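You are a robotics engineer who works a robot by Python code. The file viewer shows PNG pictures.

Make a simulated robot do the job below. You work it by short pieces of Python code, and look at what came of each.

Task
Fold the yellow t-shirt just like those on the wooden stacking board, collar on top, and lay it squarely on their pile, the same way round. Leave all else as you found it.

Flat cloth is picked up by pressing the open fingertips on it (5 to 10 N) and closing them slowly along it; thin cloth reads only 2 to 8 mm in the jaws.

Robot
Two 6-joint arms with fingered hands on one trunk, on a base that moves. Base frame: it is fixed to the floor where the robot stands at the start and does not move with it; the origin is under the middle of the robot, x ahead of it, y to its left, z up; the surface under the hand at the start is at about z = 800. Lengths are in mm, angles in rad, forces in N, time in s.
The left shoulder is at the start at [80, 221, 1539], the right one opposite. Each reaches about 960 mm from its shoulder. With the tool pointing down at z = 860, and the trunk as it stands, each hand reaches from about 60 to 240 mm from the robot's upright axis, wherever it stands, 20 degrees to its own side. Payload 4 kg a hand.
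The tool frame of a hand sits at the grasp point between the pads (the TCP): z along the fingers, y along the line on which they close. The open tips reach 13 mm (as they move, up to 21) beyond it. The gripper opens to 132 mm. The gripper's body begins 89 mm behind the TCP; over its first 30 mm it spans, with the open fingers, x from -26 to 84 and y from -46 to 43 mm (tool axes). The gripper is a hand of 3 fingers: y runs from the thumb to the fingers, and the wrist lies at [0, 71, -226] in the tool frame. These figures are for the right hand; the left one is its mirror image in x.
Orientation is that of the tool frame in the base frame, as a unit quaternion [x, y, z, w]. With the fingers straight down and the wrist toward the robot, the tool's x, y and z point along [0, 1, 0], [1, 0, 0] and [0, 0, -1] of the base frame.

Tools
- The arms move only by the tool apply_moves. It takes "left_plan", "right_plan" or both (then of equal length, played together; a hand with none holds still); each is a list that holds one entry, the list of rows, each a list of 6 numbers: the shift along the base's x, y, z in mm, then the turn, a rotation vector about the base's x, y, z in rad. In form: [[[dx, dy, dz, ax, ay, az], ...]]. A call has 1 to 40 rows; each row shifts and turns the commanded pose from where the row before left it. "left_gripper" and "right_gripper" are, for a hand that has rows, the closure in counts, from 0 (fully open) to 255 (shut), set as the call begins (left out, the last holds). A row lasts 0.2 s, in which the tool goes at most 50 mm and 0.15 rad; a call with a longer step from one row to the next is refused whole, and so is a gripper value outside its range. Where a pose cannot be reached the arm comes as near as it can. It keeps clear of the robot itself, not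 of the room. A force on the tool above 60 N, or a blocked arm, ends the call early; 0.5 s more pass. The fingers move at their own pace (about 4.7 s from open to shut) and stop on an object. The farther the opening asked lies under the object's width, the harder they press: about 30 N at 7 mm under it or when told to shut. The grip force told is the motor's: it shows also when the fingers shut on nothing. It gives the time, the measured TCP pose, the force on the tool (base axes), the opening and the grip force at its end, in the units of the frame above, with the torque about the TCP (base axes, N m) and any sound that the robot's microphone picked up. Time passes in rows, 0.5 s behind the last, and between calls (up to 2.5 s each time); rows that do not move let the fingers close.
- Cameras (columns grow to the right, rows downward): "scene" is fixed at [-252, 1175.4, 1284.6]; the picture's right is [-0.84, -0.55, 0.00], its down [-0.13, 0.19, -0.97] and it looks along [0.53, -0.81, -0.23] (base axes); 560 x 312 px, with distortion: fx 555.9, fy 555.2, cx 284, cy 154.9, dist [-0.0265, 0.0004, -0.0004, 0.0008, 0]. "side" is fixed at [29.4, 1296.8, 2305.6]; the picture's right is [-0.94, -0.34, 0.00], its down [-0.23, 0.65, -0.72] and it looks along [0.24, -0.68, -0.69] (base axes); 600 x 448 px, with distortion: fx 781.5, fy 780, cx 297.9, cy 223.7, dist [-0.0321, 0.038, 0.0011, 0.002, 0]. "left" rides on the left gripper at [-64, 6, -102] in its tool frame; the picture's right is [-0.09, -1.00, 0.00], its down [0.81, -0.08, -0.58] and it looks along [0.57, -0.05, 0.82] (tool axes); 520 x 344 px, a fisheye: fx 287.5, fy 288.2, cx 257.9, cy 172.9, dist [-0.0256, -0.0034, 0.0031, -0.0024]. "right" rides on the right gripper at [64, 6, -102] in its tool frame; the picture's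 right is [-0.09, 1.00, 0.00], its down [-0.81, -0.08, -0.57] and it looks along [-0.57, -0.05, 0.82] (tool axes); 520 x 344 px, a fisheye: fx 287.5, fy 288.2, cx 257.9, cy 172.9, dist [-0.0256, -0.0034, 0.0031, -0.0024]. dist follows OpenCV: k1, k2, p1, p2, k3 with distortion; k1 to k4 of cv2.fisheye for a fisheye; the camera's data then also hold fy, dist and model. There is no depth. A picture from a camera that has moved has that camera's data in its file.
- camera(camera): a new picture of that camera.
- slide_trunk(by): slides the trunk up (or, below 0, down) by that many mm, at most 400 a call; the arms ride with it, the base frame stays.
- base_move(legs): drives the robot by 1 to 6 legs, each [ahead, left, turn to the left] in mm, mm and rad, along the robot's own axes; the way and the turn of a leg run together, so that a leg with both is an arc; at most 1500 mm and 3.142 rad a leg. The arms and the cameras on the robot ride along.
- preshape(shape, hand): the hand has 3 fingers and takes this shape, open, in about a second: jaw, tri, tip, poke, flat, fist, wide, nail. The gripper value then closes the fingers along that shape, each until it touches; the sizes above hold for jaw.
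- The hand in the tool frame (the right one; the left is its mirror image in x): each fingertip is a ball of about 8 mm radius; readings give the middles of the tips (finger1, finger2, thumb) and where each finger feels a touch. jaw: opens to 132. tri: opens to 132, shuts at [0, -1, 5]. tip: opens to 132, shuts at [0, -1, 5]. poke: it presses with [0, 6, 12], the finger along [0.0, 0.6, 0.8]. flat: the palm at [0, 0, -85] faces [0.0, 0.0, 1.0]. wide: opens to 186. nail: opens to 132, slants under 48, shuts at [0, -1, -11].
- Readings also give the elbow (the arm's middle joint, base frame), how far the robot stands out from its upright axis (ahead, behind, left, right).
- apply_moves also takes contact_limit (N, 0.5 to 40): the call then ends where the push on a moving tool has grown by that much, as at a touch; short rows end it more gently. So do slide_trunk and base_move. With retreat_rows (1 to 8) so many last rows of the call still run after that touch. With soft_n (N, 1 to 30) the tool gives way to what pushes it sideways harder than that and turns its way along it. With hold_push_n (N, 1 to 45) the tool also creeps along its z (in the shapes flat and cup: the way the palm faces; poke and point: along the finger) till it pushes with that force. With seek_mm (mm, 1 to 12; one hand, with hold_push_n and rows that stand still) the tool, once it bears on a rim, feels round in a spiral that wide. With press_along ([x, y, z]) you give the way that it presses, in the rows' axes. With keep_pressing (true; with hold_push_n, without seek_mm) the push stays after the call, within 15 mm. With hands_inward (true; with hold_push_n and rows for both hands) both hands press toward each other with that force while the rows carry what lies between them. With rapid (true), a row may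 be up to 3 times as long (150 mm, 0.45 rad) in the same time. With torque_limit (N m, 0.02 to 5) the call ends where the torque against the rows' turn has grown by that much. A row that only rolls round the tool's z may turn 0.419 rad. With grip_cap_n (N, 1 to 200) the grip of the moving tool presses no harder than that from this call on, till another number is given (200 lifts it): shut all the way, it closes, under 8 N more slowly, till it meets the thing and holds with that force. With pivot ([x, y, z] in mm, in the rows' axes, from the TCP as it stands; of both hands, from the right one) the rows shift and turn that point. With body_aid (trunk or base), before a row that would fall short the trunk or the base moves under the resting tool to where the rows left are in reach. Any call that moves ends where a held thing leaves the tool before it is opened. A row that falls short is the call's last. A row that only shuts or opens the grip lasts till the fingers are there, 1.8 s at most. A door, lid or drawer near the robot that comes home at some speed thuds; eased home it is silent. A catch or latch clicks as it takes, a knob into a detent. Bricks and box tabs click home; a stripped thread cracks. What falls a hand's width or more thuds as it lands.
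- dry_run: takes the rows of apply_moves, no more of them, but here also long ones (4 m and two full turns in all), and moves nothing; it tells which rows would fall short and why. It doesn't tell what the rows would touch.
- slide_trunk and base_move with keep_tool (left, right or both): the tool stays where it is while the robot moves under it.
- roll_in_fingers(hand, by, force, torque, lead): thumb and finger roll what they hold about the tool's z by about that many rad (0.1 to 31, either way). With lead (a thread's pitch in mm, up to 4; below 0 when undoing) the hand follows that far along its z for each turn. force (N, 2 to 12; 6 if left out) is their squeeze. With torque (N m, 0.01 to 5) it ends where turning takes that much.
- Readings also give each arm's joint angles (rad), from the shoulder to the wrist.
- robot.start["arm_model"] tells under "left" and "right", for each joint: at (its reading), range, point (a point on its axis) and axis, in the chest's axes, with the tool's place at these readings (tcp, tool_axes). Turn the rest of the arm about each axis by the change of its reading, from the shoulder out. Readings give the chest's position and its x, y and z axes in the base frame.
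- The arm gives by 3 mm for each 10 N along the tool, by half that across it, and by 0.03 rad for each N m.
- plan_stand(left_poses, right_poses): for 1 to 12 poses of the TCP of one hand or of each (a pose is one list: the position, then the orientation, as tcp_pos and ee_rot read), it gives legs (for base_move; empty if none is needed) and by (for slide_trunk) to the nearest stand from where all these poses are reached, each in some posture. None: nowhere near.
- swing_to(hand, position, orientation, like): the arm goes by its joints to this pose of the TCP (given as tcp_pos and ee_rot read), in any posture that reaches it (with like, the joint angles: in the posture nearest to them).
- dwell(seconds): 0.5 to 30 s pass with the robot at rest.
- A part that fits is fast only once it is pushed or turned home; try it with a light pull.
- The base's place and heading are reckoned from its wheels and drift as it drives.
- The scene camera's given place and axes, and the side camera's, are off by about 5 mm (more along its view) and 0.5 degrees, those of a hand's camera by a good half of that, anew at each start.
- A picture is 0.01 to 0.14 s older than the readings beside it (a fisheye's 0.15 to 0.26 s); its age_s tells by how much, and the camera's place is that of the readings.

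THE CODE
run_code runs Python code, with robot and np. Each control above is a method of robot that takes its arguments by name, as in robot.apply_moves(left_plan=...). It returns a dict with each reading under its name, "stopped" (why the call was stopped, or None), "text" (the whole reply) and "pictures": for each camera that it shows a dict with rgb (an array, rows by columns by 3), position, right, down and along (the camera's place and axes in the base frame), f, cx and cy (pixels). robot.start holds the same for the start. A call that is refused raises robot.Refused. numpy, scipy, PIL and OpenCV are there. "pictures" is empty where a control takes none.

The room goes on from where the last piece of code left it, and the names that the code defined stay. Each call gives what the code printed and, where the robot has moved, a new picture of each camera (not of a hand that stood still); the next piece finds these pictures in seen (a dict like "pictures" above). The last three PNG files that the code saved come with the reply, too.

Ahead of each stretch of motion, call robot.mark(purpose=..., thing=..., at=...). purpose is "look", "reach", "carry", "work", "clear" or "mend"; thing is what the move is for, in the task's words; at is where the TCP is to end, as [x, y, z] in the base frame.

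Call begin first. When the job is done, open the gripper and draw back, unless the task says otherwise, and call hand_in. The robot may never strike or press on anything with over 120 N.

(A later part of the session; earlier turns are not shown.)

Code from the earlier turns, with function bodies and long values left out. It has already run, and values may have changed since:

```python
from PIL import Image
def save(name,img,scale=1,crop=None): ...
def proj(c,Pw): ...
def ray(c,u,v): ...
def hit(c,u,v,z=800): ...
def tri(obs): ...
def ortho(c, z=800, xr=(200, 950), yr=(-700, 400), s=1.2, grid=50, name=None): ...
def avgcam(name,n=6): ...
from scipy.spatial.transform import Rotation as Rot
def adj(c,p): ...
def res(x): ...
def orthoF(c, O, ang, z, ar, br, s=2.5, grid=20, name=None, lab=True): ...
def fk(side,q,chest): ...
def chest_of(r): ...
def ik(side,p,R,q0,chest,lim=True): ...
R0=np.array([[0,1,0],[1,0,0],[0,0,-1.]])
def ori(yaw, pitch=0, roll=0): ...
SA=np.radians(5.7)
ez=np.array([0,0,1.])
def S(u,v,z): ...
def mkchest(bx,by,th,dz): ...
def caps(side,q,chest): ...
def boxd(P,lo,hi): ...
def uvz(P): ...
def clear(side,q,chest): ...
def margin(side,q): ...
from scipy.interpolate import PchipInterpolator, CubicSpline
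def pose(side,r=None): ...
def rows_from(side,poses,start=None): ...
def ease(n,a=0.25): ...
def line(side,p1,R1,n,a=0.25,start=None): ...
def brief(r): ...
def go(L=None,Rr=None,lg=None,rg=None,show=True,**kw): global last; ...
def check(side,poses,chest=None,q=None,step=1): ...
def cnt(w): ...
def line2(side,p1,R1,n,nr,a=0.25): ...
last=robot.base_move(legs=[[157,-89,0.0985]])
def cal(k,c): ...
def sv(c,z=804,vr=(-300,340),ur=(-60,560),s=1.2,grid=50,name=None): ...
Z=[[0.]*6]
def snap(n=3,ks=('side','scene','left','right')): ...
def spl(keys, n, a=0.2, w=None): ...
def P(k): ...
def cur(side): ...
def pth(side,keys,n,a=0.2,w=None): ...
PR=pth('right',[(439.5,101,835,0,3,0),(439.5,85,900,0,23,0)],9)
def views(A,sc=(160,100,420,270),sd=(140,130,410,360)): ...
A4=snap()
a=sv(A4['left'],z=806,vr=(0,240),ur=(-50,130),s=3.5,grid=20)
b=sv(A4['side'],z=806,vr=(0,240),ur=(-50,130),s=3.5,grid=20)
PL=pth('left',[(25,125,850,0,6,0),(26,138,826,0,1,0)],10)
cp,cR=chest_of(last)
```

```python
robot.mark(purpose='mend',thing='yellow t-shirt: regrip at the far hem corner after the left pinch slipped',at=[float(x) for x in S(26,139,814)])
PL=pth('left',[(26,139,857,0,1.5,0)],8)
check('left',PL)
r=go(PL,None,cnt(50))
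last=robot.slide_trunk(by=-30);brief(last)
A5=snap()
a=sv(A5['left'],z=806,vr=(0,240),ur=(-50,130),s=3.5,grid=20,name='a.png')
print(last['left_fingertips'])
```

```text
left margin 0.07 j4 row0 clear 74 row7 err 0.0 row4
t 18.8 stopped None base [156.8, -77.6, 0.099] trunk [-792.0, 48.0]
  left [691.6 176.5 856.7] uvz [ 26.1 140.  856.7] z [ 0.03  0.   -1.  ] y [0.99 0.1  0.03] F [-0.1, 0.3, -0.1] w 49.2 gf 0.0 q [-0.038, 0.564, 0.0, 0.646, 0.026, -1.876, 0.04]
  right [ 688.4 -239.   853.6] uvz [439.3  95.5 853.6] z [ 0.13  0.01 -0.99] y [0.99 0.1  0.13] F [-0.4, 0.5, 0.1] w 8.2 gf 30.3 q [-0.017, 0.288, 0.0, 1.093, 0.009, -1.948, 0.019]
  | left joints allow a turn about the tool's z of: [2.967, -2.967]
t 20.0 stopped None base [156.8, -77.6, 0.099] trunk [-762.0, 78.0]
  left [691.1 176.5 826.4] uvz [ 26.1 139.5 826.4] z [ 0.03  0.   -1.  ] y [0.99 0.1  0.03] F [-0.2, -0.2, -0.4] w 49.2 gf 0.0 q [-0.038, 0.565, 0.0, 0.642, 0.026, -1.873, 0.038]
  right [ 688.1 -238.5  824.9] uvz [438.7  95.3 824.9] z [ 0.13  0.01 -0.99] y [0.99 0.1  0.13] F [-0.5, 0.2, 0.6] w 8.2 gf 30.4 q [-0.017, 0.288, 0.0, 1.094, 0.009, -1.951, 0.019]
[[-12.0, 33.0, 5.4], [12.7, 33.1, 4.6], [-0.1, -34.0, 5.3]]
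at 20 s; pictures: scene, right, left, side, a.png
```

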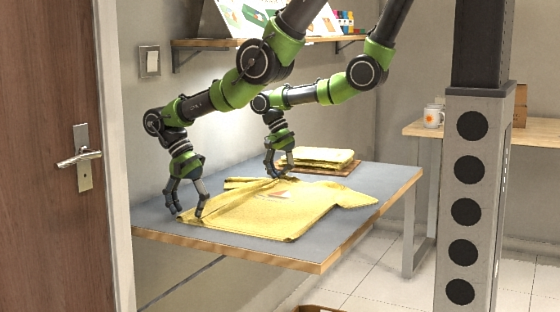

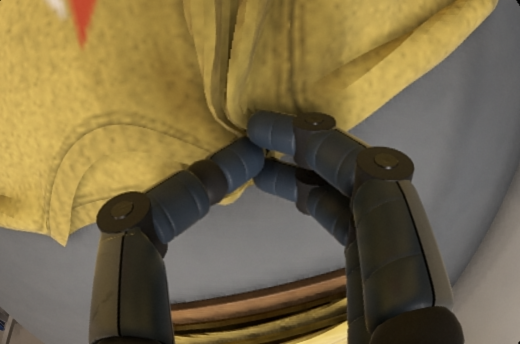

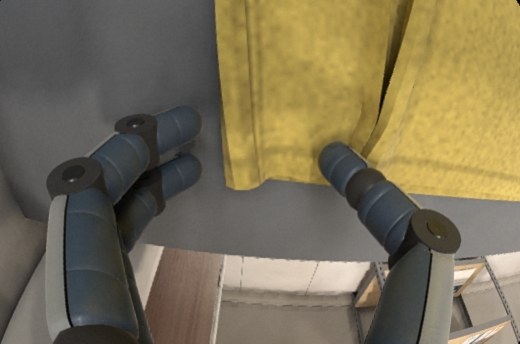

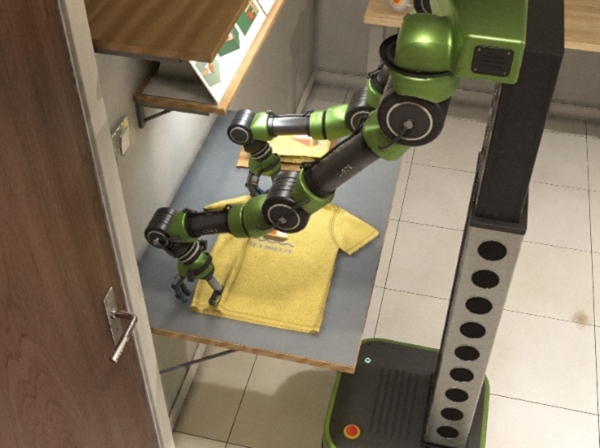

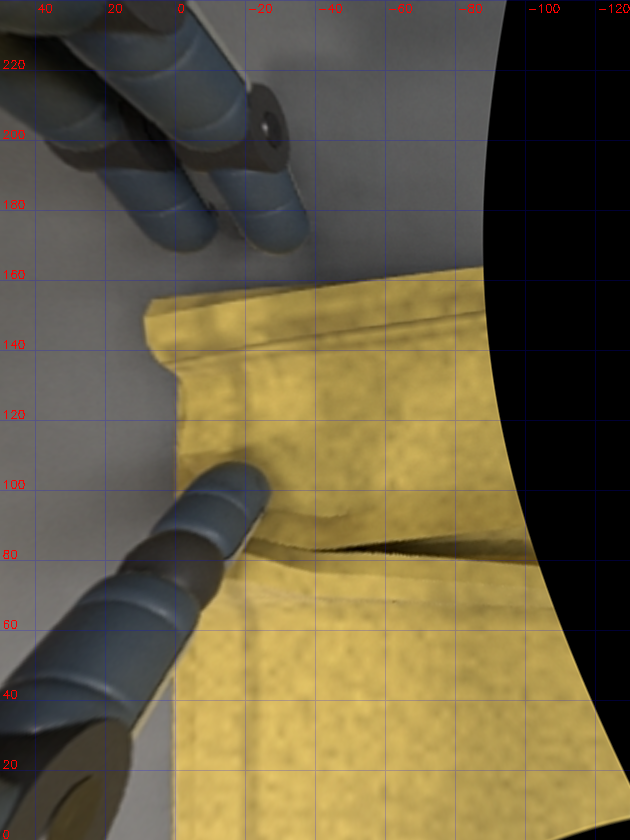

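```python
PL=pth('left',[(28,135,817,0,0.5,0)],3,a=0)
r=go(PL,None,show=False)
r=go(Z*4,None,hold_push_n=7)
r=go(Z*10,None,255,hold_push_n=7)
print(r['left_fingertips'],r['left_ft_torque'])
A6=snap();views(A6);save('a.png',A6['left']['rgb'],2.5)
```

```text
t 22.6 stopped None base [156.8, -77.6, 0.099] trunk [-762.0, 78.0]
  left [687.7 174.  815.4] uvz [ 28.2 135.9 815.4] z [ 0.  0. -1.] y [0.99 0.1  0.  ] F [0.1, 0.2, 5.2] w 50.2 gf 0.1 q [-0.044, 0.632, 0.0, 0.478, 0.028, -1.803, 0.04]
  right [ 688.4 -239.   824.2] uvz [439.3  95.5 824.2] z [ 0.13  0.01 -0.99] y [0.99 0.1  0.13] F [-0.6, 0.1, 0.9] w 8.2 gf 30.0 q [-0.017, 0.288, 0.0, 1.091, 0.009, -1.95, 0.019]
  | left joints allow a turn about the tool's z of: [2.967, -2.967]
t 27.1 stopped None base [156.8, -77.6, 0.099] trunk [-762.0, 78.0]
  left [687.5 173.9 812.7] uvz [ 28.3 135.7 812.7] z [ 0.  0. -1.] y [0.99 0.1  0.  ] F [-1.5, -1.5, 5.7] w 10.3 gf 29.9 q [-0.042, 0.646, 0.0, 0.442, 0.028, -1.78, 0.04]
  right [ 688.2 -239.1  824.2] uvz [439.3  95.3 824.2] z [ 0.13  0.01 -0.99] y [0.99 0.1  0.13] F [-0.6, 0.5, 0.4] w 8.2 gf 29.8 q [-0.017, 0.29, 0.0, 1.089, 0.009, -1.95, 0.019]
  | left joints allow a turn about the tool's z of: [2.967, -2.967]
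[[-11.9, -6.8, 1.3], [12.4, -5.8, 1.5], [-0.1, -19.6, 0.8]] [0.03, 0.14, 0.03]
at 27 s; pictures: scene, left, side, b.png, c.png, a.png
```

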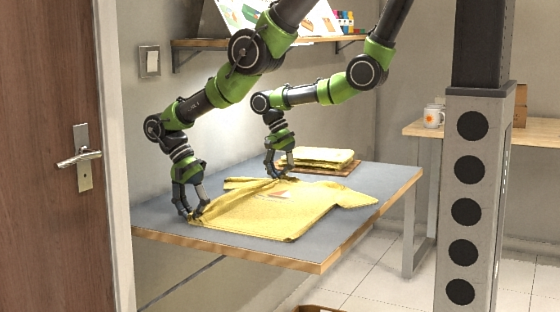

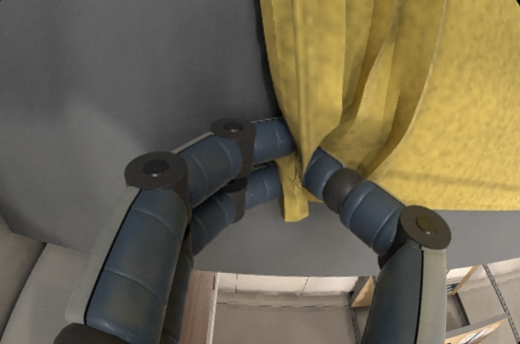

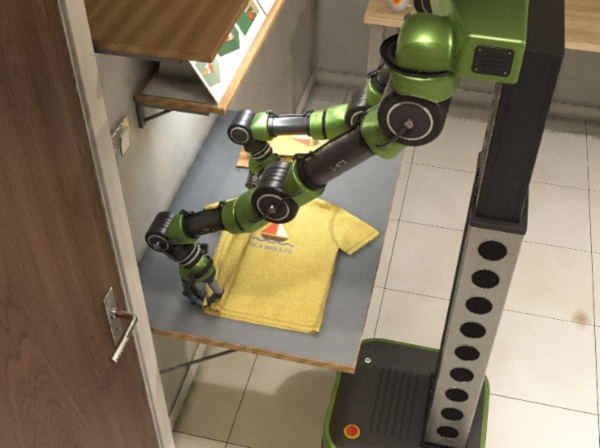

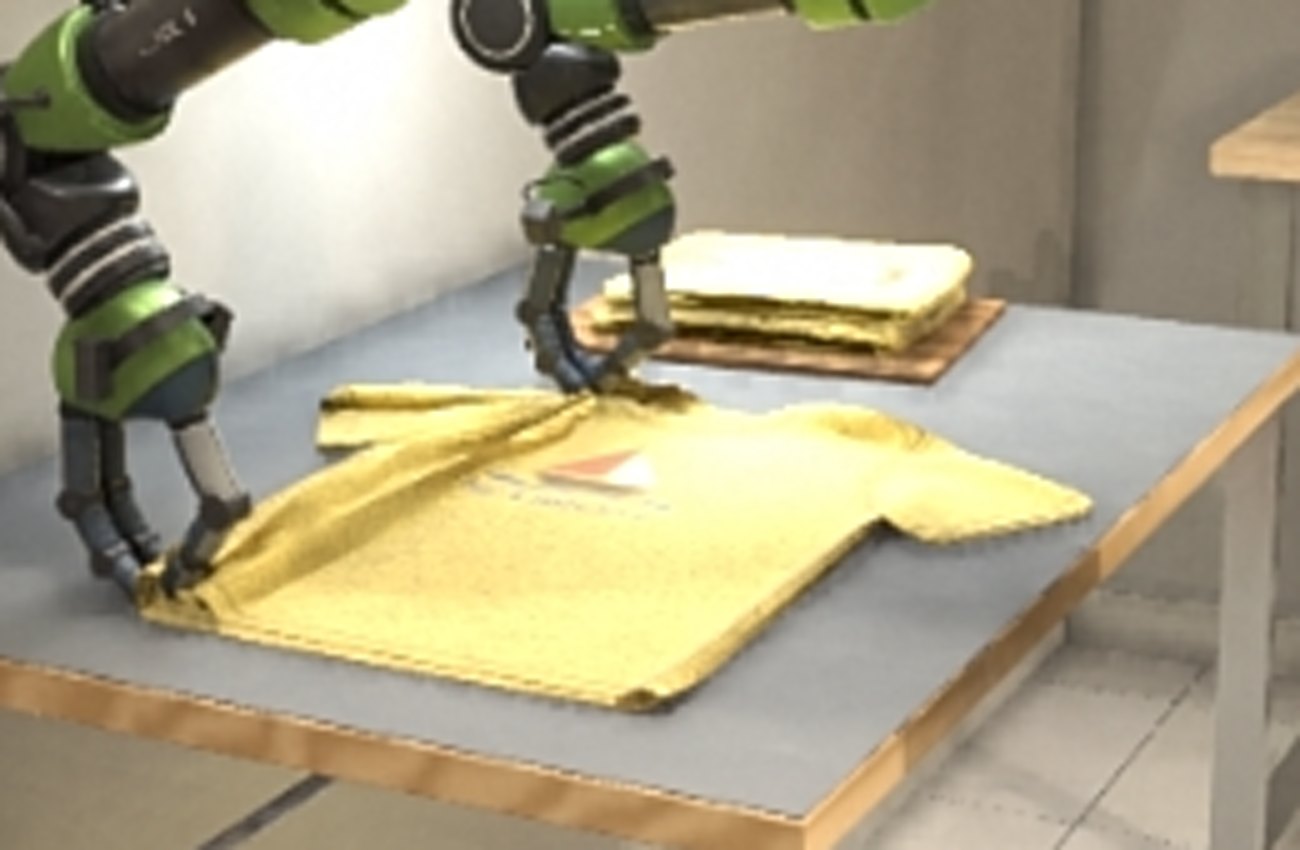

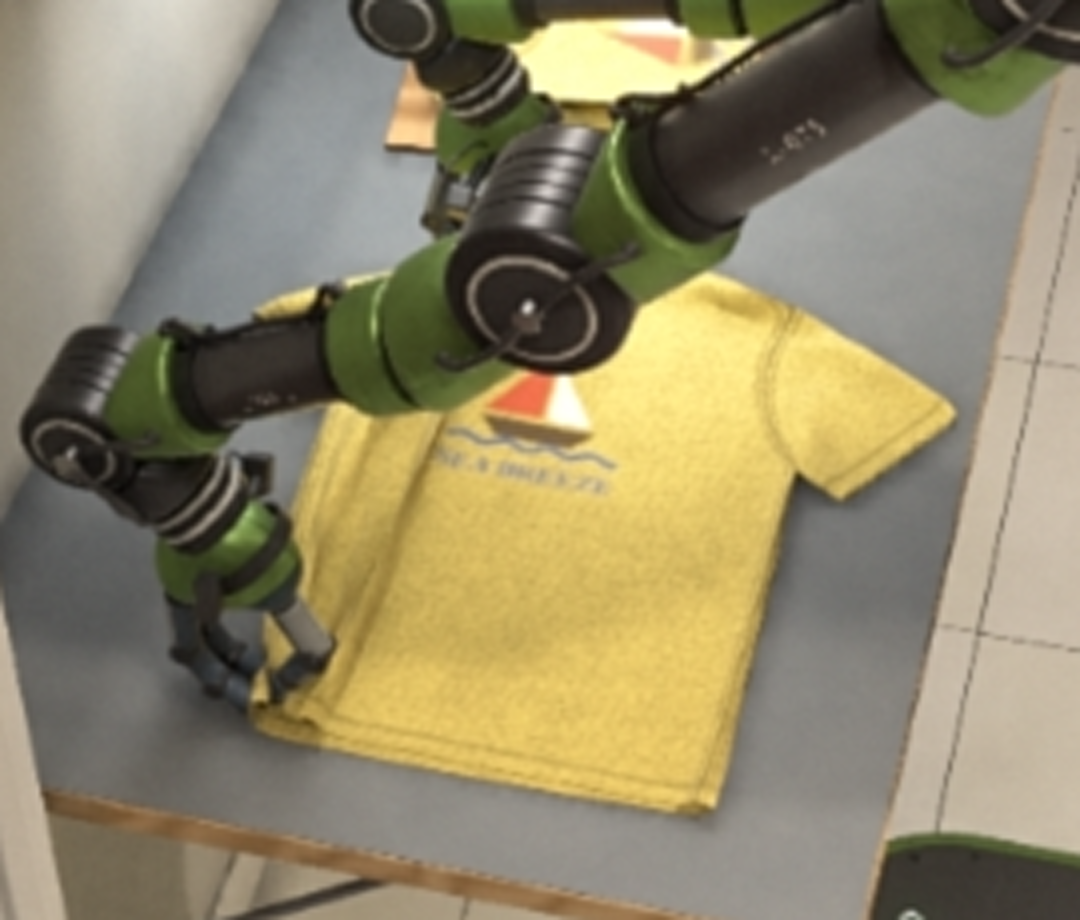

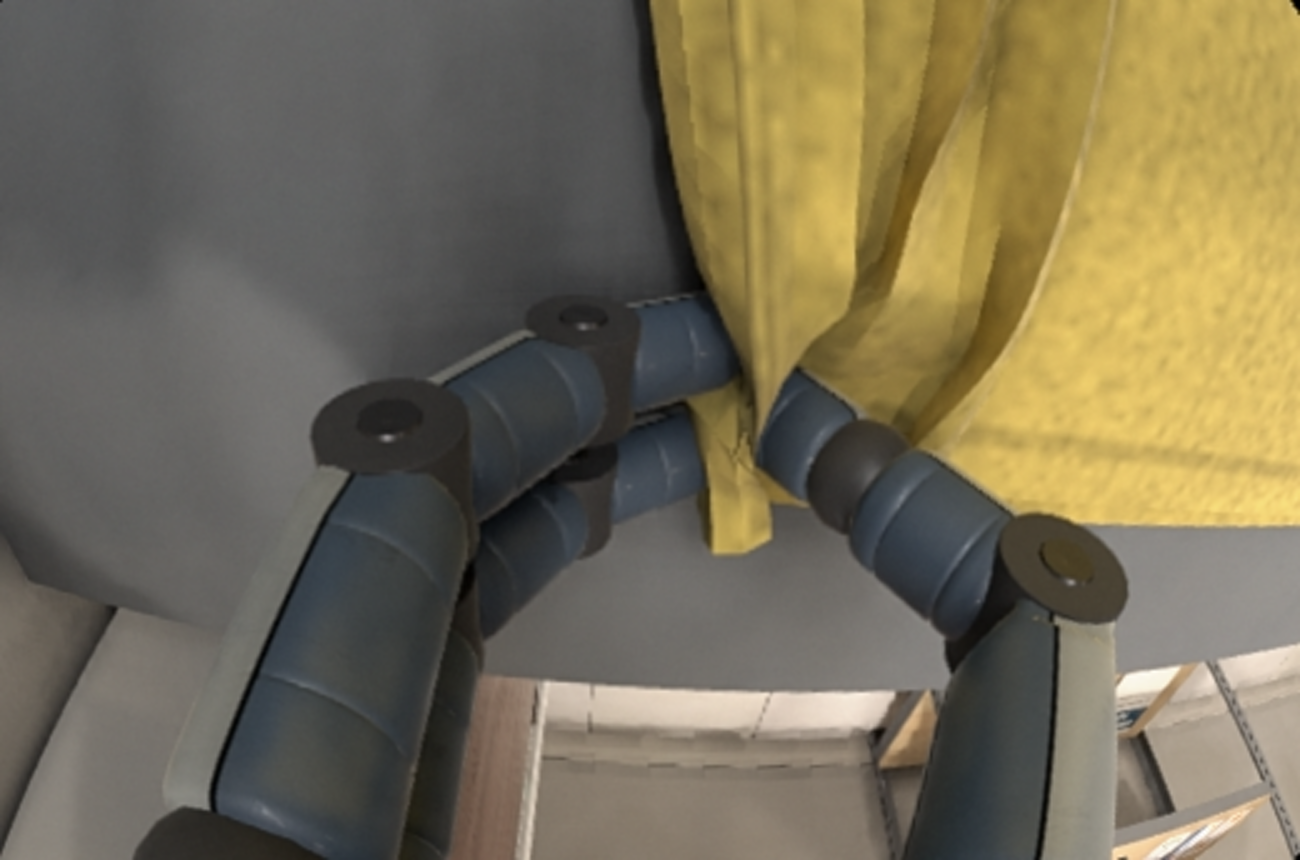

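```python
robot.mark(purpose='work',thing='yellow t-shirt: lift it to turn it face down with one side folded in',at=[float(x) for x in S(439,140,1162)])
w=[1,1.3,1.6,1.6]
PL=pth('left',[(29,131,835,0,9,0),(31,120,885,0,25,0),(33,108,955,0,42,0),(35,104,1040,0,57,0)],18,w=w)
PR=pth('right',[(439,93,836,0,13,0),(439,88,865,0,23,0),(439,83,905,0,36,0),(439,85,965,0,52,0)],18,w=w)
check('left',PL);check('right',PR)
print([round(float(np.linalg.norm(a[0]-b[0]))) for a,b in zip(PL,PR)])
d=robot.dry_run(left_plan=[rows_from('left',PL)],right_plan=[rows_from('right',PR)])['text'];print(d[:200])
if d.startswith('every'):
    r=go(PL,PR)
    print(r['left_fingertips'],r['right_fingertips'])
    A7=snap();views(A7,sc=(160,60,420,270),sd=(140,100,410,360))
```

```text
left margin 0.08 j2 row0 clear 74 row0 err 0.0 row3
right margin 0.07 j4 row0 clear 74 row8 err 0.0 row0
[413, 413, 413, 412, 411, 411, 410, 410, 409, 409, 410, 410, 410, 410, 411, 411, 411, 411]
every row is in reach
left fingertips at the last pose, as now bent (base frame): [[654.0, 152.0, 1032.0], [653.0, 176.0, 1033.0], [646.0, 164.0, 1022.0]]
right fingertips at the last pose, as now ben
t 31.2 stopped None base [156.8, -77.6, 0.099] trunk [-762.0, 78.0]
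  left [ 656.   164.5 1039. ] uvz [  34.5  103.4 1039. ] z [ 0.84  0.09 -0.54] y [0.54 0.05 0.84] F [0.9, -2.6, -1.8] w 9.6 gf 29.9 q [-0.103, -0.216, 0.0, 2.152, -0.031, -1.637, 0.096]
  right [ 678.4 -239.5  965.6] uvz [438.8  85.5 965.6] z [ 0.79  0.08 -0.61] y [0.61 0.06 0.79] F [-3.6, -1.8, 2.3] w 7.4 gf 30.2 q [-0.028, -0.253, 0.0, 2.002, -0.003, -1.534, 0.03]
  | left joints allow a turn about the tool's z of: [2.967, -2.793]
  | right joints allow a turn about the tool's z of: [2.793, -2.967]
[[-11.9, -6.8, 1.3], [11.8, -4.4, 2.3], [-0.1, -19.6, 0.8]] [[11.8, 3.6, 2.7], [-11.5, 1.8, 2.0], [0.1, -6.7, -0.7]]
at 32 s; pictures: scene, right, left, side, b.png, c.png
```

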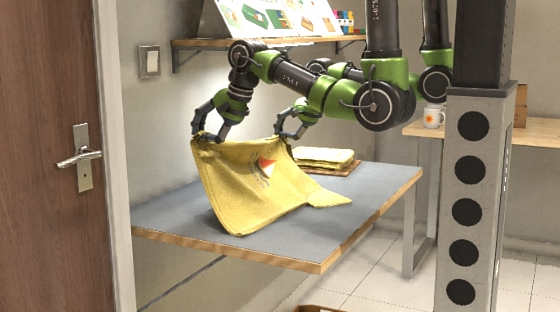

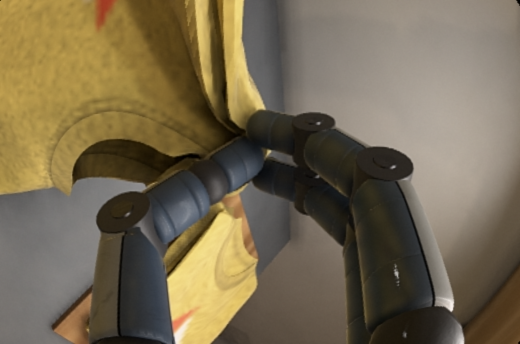

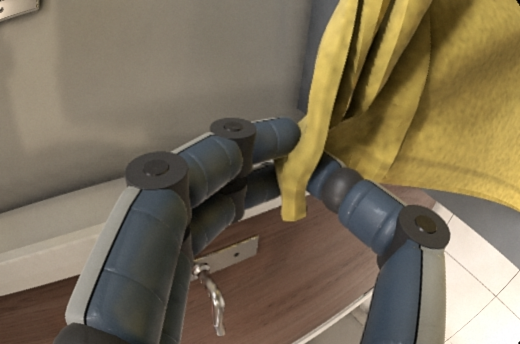

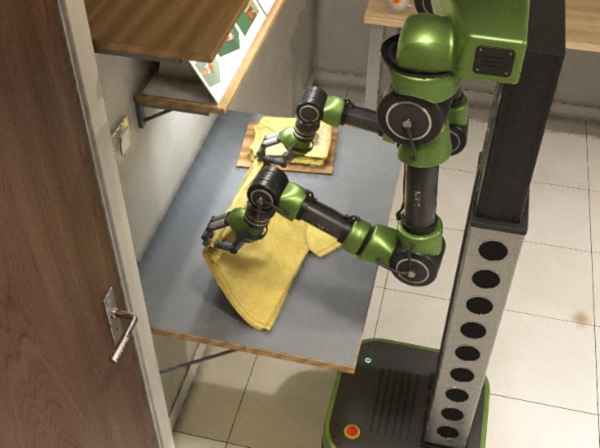

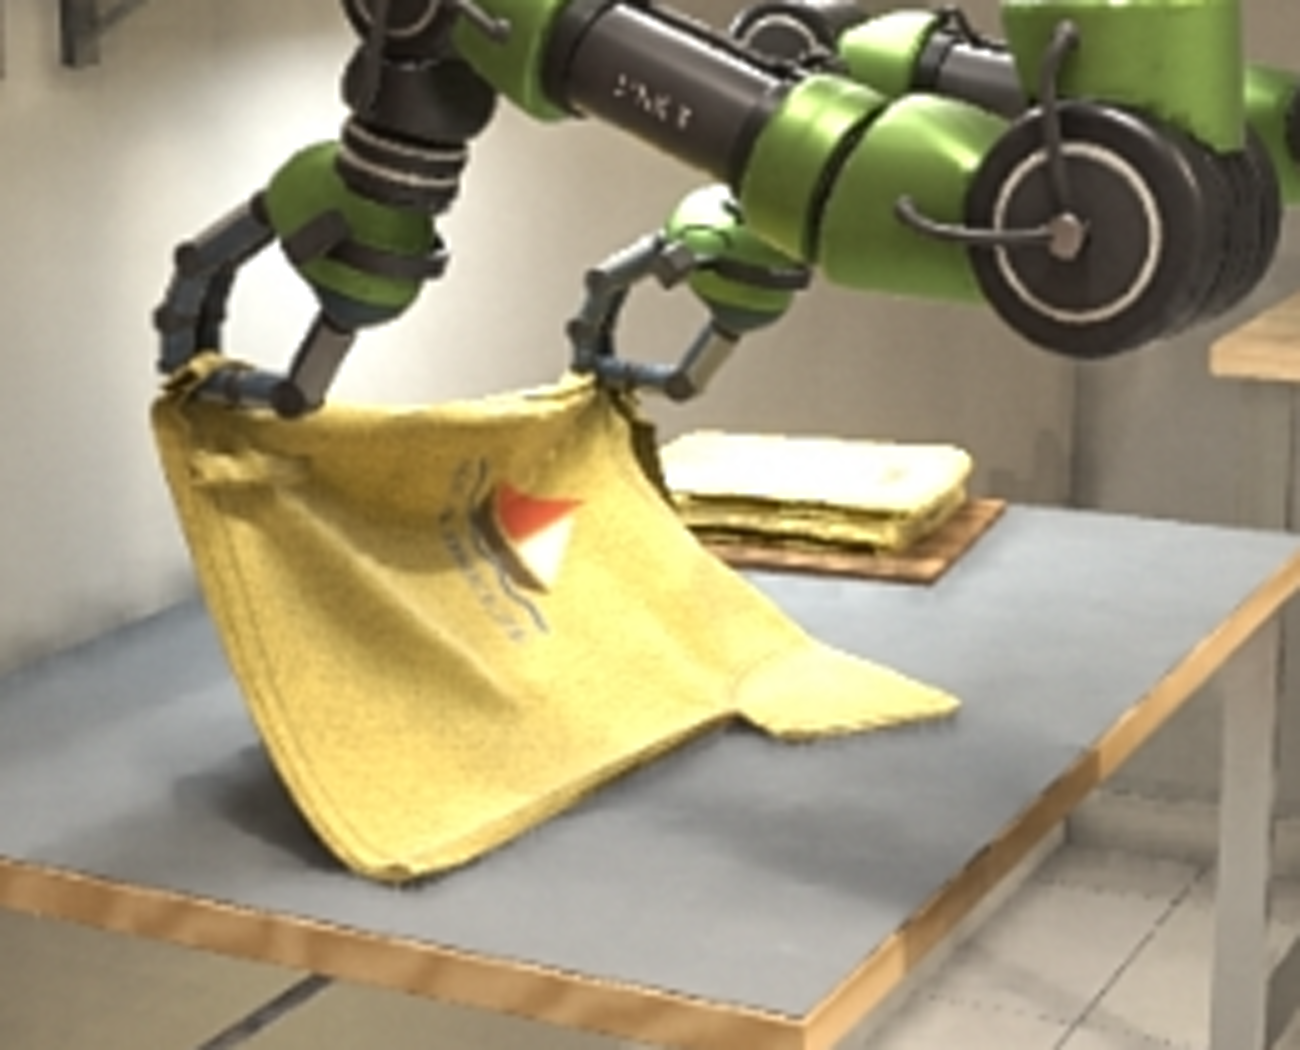

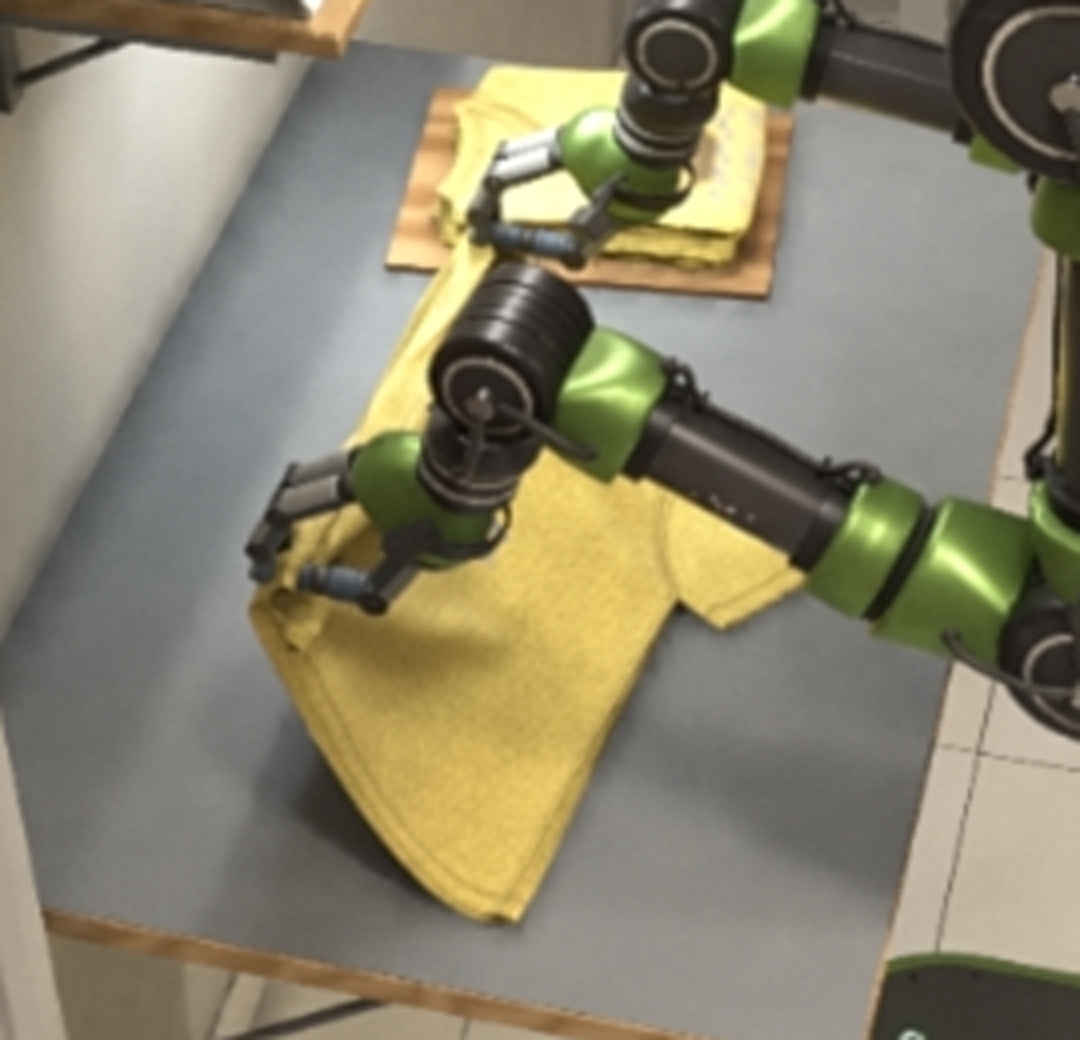

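```python
w=[1,1]
PL=pth('left',[(35,118,1135,0,74,0),(35,150,1235,0,90,0)],14,w=w)
PR=pth('right',[(439,105,1058,0,72,0),(439,138,1158,0,93,0)],14,w=w)
check('left',PL);check('right',PR)
print([round(float(np.linalg.norm(a[0]-b[0]))) for a,b in zip(PL,PR)])
d=robot.dry_run(left_plan=[rows_from('left',PL)],right_plan=[rows_from('right',PR)])['text'];print(d[:200])
if d.startswith('every'):
    r=go(PL,PR)
    print(r['left_fingertips'],r['right_fingertips'])
    A8=snap();views(A8,sc=(140,20,400,260),sd=(120,60,410,360))
```

```text
left margin 0.18 j2 row13 clear 132 row13 err 0.0 row6
right margin 0.34 j2 row13 clear 37 row13 err 0.0 row0
[411, 411, 411, 411, 411, 411, 411, 412, 412, 412, 412, 411, 411, 411]
every row is in reach
left fingertips at the last pose, as now bent (base frame): [[704.0, 157.0, 1228.0], [703.0, 181.0, 1230.0], [703.0, 169.0, 1215.0]]
right fingertips at the last pose, as now ben
t 35.0 stopped None base [156.8, -77.6, 0.099] trunk [-762.0, 78.0]
  left [ 702.9  168.5 1235. ] uvz [  35.2  150.4 1235. ] z [1.   0.09 0.  ] y [ 0. -0.  1.] F [1.6, -4.1, -2.3] w 9.1 gf 30.1 q [-0.112, -0.197, 0.0, 2.4, -0.086, -1.333, 0.086]
  right [ 730.5 -234.5 1157.9] uvz [ 439.   137.9 1157.9] z [0.99 0.1  0.05] y [-0.05  0.    1.  ] F [-4.3, -4.8, 3.9] w 7.2 gf 29.6 q [-0.03, -0.346, 0.0, 2.243, -0.028, -0.972, 0.028]
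  | left joints allow a turn about the tool's z of: [2.967, -2.793]
  | right joints allow a turn about the tool's z of: [2.793, -2.793]
[[-11.9, -6.8, 1.3], [11.8, -4.4, 2.3], [-0.1, -19.6, 0.8]] [[11.8, 3.6, 2.7], [-11.5, 1.8, 2.0], [0.1, -6.7, -0.7]]
at 36 s; pictures: scene, right, left, side, b.png, c.png
```

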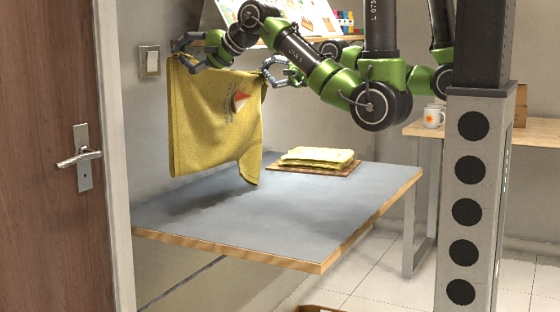

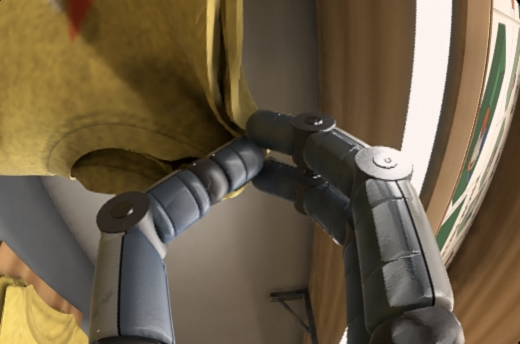

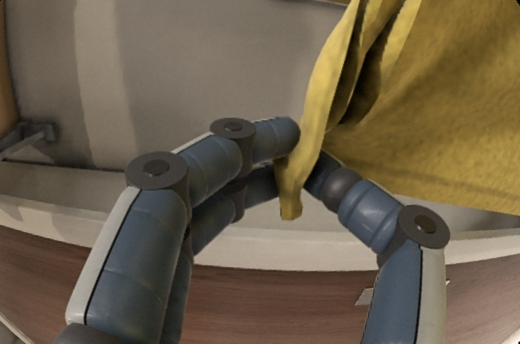

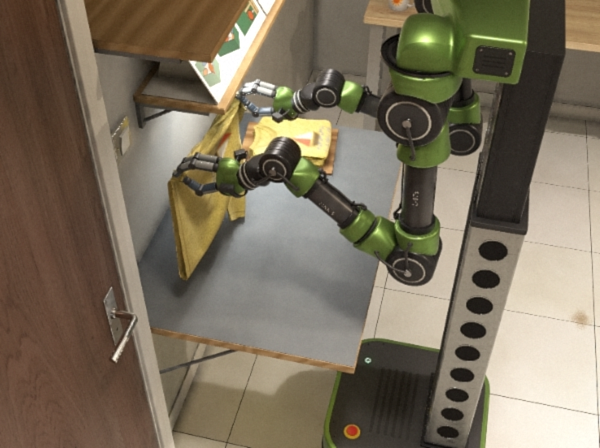

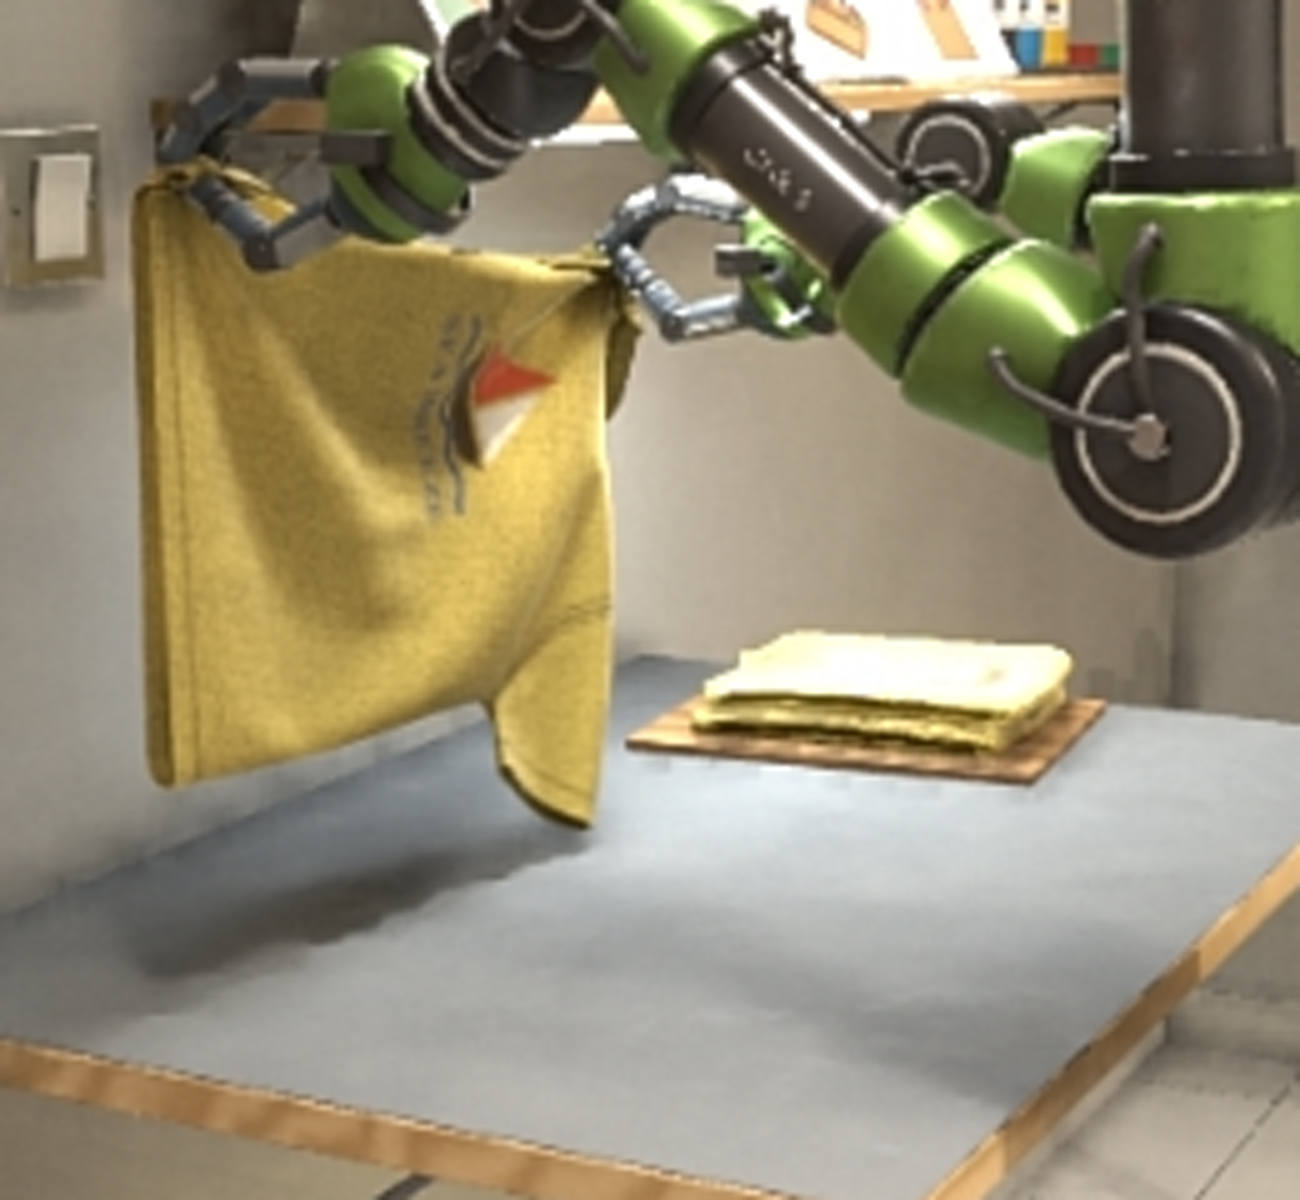

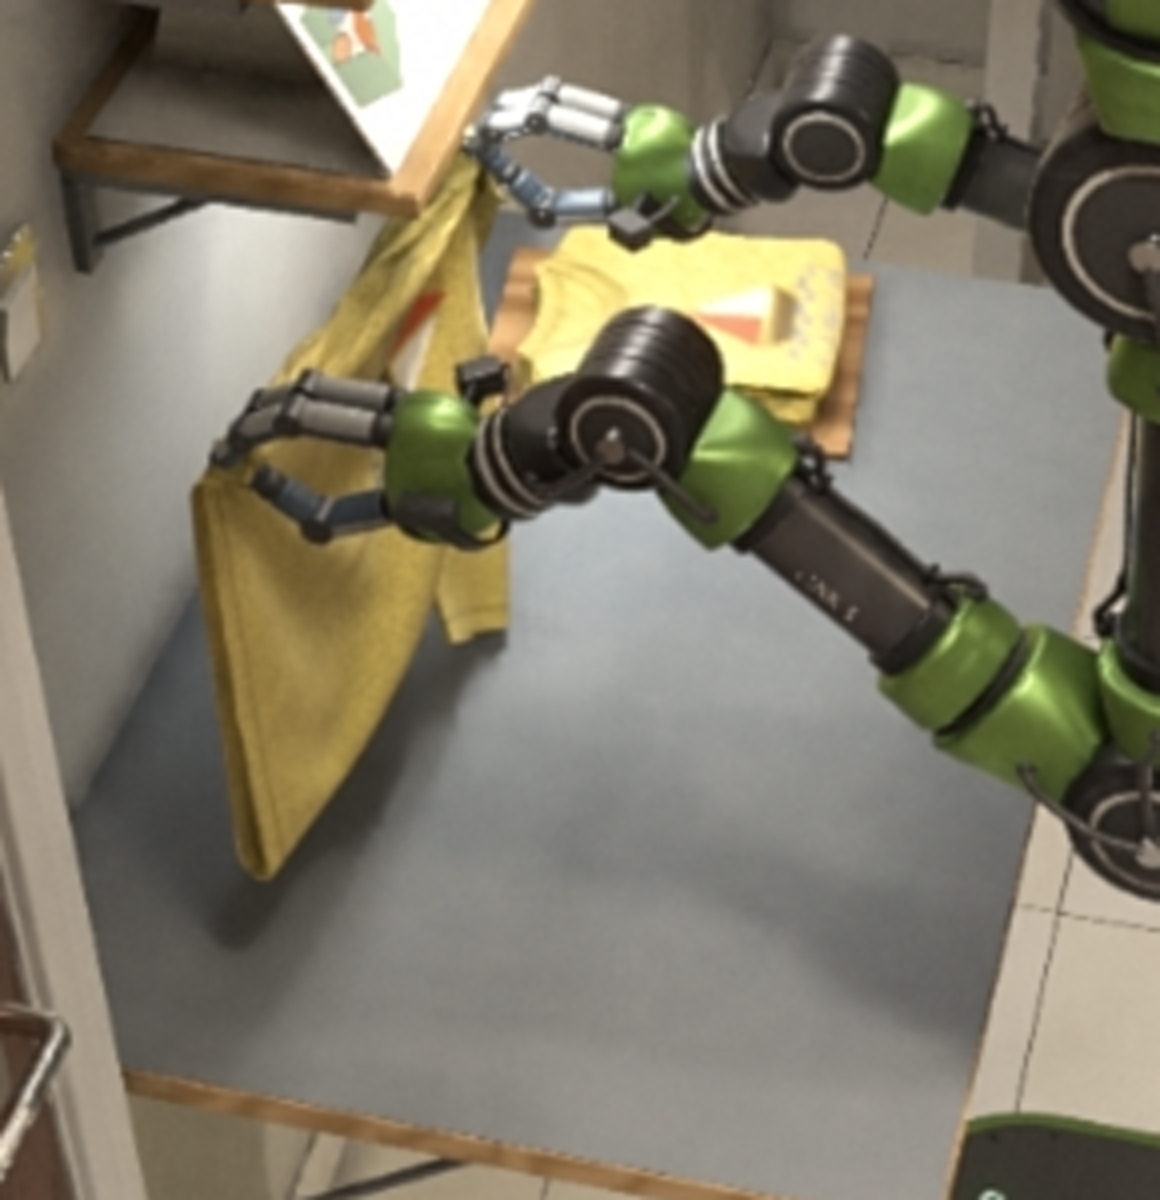

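```python
def T2(A,sc,sd,psc,psd,ks=5,kd=4):
    p,e=tri([(A['scene'],sc[0]+(psc[0]+.5)/ks-.5,sc[1]+(psc[1]+.5)/ks-.5),(A['side'],sd[0]+(psd[0]+.5)/kd-.5,sd[1]+(psd[1]+.5)/kd-.5)])
    return uvz(p).round(0),e
for nm,a,b in[('tip',(592,828),(505,632)),('S2',(502,768),(452,643)),('hem low',(170,787),(262,880)),('armpit',(488,702),(437,590)),('hem top back',(135,195),(193,487)),('sail tip',(557,380),(445,295))]:
    print(nm,*T2(A8,(140,20),(120,60),a,b))
```

```text
tip [347. 115. 816.] [array([0., 0.]), array([-0.,  0.])]
S2 [271. 129. 871.] [array([ 0.7, -0.2]), array([-0.7,  0.4])]
hem low [ -2. 157. 921.] [array([-0.1,  0. ]), array([ 0.1, -0. ])]
armpit [279. 141. 908.] [array([ 1.2, -0.4]), array([-1.2,  0.7])]
hem top back [  15.  173. 1212.] [array([ 0.3, -0.1]), array([-0.3,  0.2])]
sail tip [ 371.  150. 1085.] [array([-0.2,  0.1]), array([ 0.2, -0.1])]
at 36 s; pictures: none, as the robot has not moved
```

```python
c=A8['right']
print(uvz(c['position']))
for uv in[(322,60),(407,100),(410,40),(447,100),(448,40),(463,100),(475,100),(487,100)]:
    print(uv,[uvz(hit(c,*uv,z=z)).round().tolist() for z in(1233,1225,1252)])
save('a.png',A8['scene']['rgb'],10,(220,25,330,95))
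save('b.png',c['rgb'],2.5)
```

```text
[ 375.27173719   35.40315339 1158.1       ]
(322, 60) [[442.0, 322.0, 1233.0], [435.0, 291.0, 1225.0], [459.0, 394.0, 1252.0]]
(407, 100) [[423.0, 153.0, 1233.0], [418.0, 140.0, 1225.0], [435.0, 183.0, 1252.0]]
(410, 40) [[393.0, 155.0, 1233.0], [391.0, 142.0, 1225.0], [397.0, 185.0, 1252.0]]
(447, 100) [[410.0, 122.0, 1233.0], [406.0, 113.0, 1225.0], [419.0, 144.0, 1252.0]]
(448, 40) [[387.0, 126.0, 1233.0], [386.0, 116.0, 1225.0], [390.0, 149.0, 1252.0]]
(463, 100) [[406.0, 112.0, 1233.0], [403.0, 104.0, 1225.0], [414.0, 132.0, 1252.0]]
(475, 100) [[404.0, 106.0, 1233.0], [401.0, 99.0, 1225.0], [411.0, 124.0, 1252.0]]
(487, 100) [[401.0, 100.0, 1233.0], [398.0, 93.0, 1225.0], [408.0, 117.0, 1252.0]]
at 36 s; pictures: a.png, b.png
```

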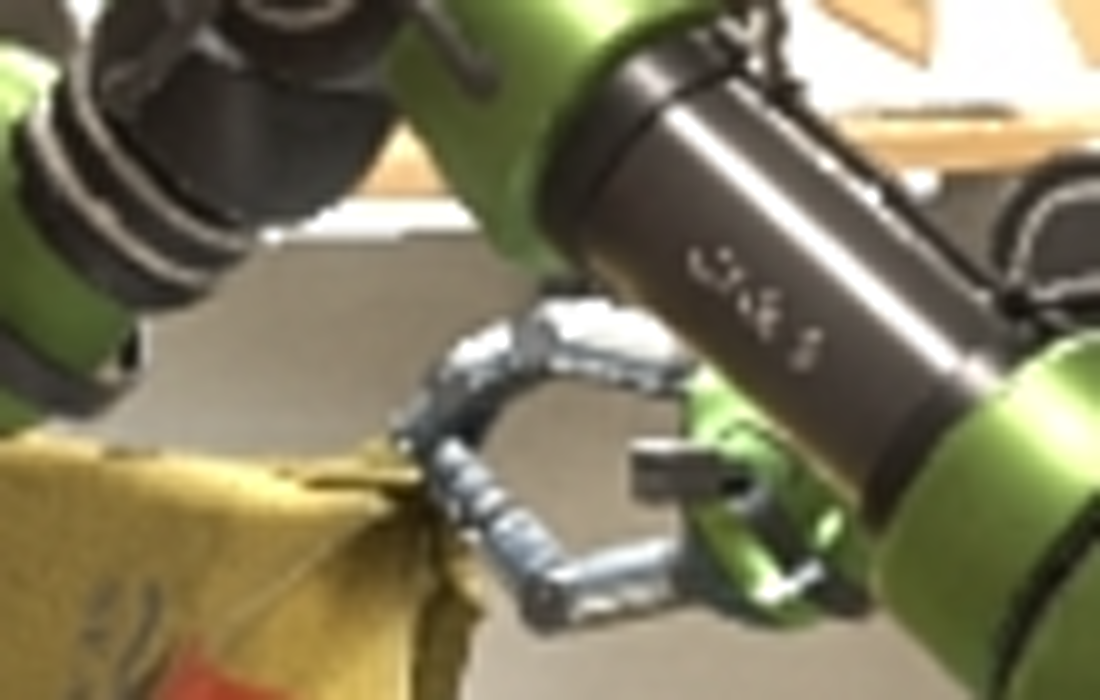

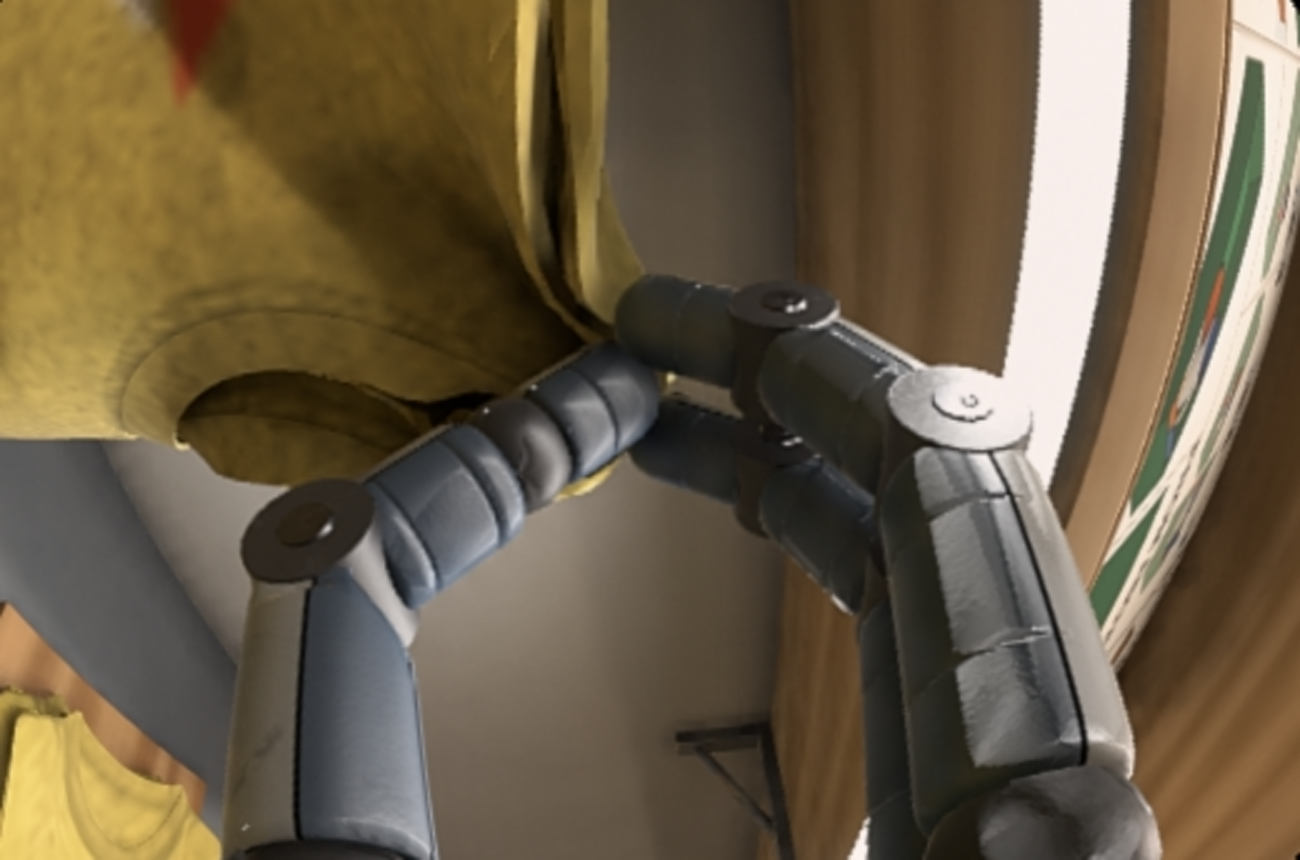

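```python
robot.mark(purpose='work',thing='yellow t-shirt: lay it face down with the first side folded in',at=[float(x) for x in S(439,-210,838)])
kR=[(439,172,1151,0,95,0)];kL=[(35,178,1228,0,90,0)]
PR1=pth('right',kR,4,a=0.3);PL1=pth('left',kL,4,a=0.3)
w=[45,90,130,130,70,45]
KR=[kR[0],(439,138,1128,0,90,0),(439,66,1070,0,76,0),(439,-30,980,0,58,0),(439,-125,893,0,42,0),(439,-178,853,0,33,0),(439,-210,838,0,28,0)]
KL=[kL[0],(35,144,1205,0,86,0),(35,68,1147,0,74,0),(35,-34,1057,0,56,0),(35,-134,970,0,38,0),(34,-192,922,0,26,0),(33,-228,893,0,18,0)]
PR=PR1+[P(k) for k in spl(KR,24,0.13,w)];PL=PL1+[P(k) for k in spl(KL,24,0.13,w)]
check('left',PL);check('right',PR)
print([round(float(np.linalg.norm(a[0]-b[0]))) for a,b in zip(PL,PR)])
d=robot.dry_run(left_plan=[rows_from('left',PL)],right_plan=[rows_from('right',PR)])['text'];print(d[:300])
if d.startswith('every'):
    r=go(PL,PR)
    A9=snap();views(A9,sc=(160,100,440,280),sd=(160,130,440,380))
```

```text
left margin 0.10 j2 row13 clear 122 row3 err 0.0 row26
right margin 0.30 j2 row12 clear 33 row1 err 0.0 row5
[411, 411, 411, 411, 411, 411, 411, 411, 411, 411, 411, 411, 411, 411, 411, 411, 411, 411, 412, 412, 412, 411, 411, 411, 411, 410, 410, 410]
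every row is in reach
left fingertips at the last pose, as now bent (base frame): [[320.0, 121.0, 890.0], [320.0, 145.0, 890.0], [307.0, 131.0, 886.0]]
right fingertips at the last pose, as now bent (base frame): [[387.0, -257.0, 837.0], [388.0, -281.0, 837.0], [378.0, -270.0, 835.0]]
t 42.7 stopped None base [156.8, -77.6, 0.099] trunk [-762.0, 78.0]
  left [325.1 132.9 892.9] uvz [  33.1 -229.   892.9] z [ 0.31  0.04 -0.95] y [0.94 0.1  0.32] F [0.9, -0.9, -0.3] w 9.1 gf 30.2 q [-0.267, -0.745, 0.0, 2.196, 0.098, -1.815, 0.274]
  right [ 384.  -269.4  837.8] uvz [ 439.3 -210.4  837.8] z [ 0.47  0.04 -0.88] y [0.88 0.09 0.47] F [-1.9, 0.0, 1.9] w 5.5 gf 30.4 q [-0.101, -0.757, 0.0, 2.018, 0.019, -1.47, 0.101]
  | left joints allow a turn about the tool's z of: [2.618, -0.698]
  | right joints allow a turn about the tool's z of: [0.175, -2.269]
at 43 s; pictures: scene, right, left, side, b.png, c.png
```

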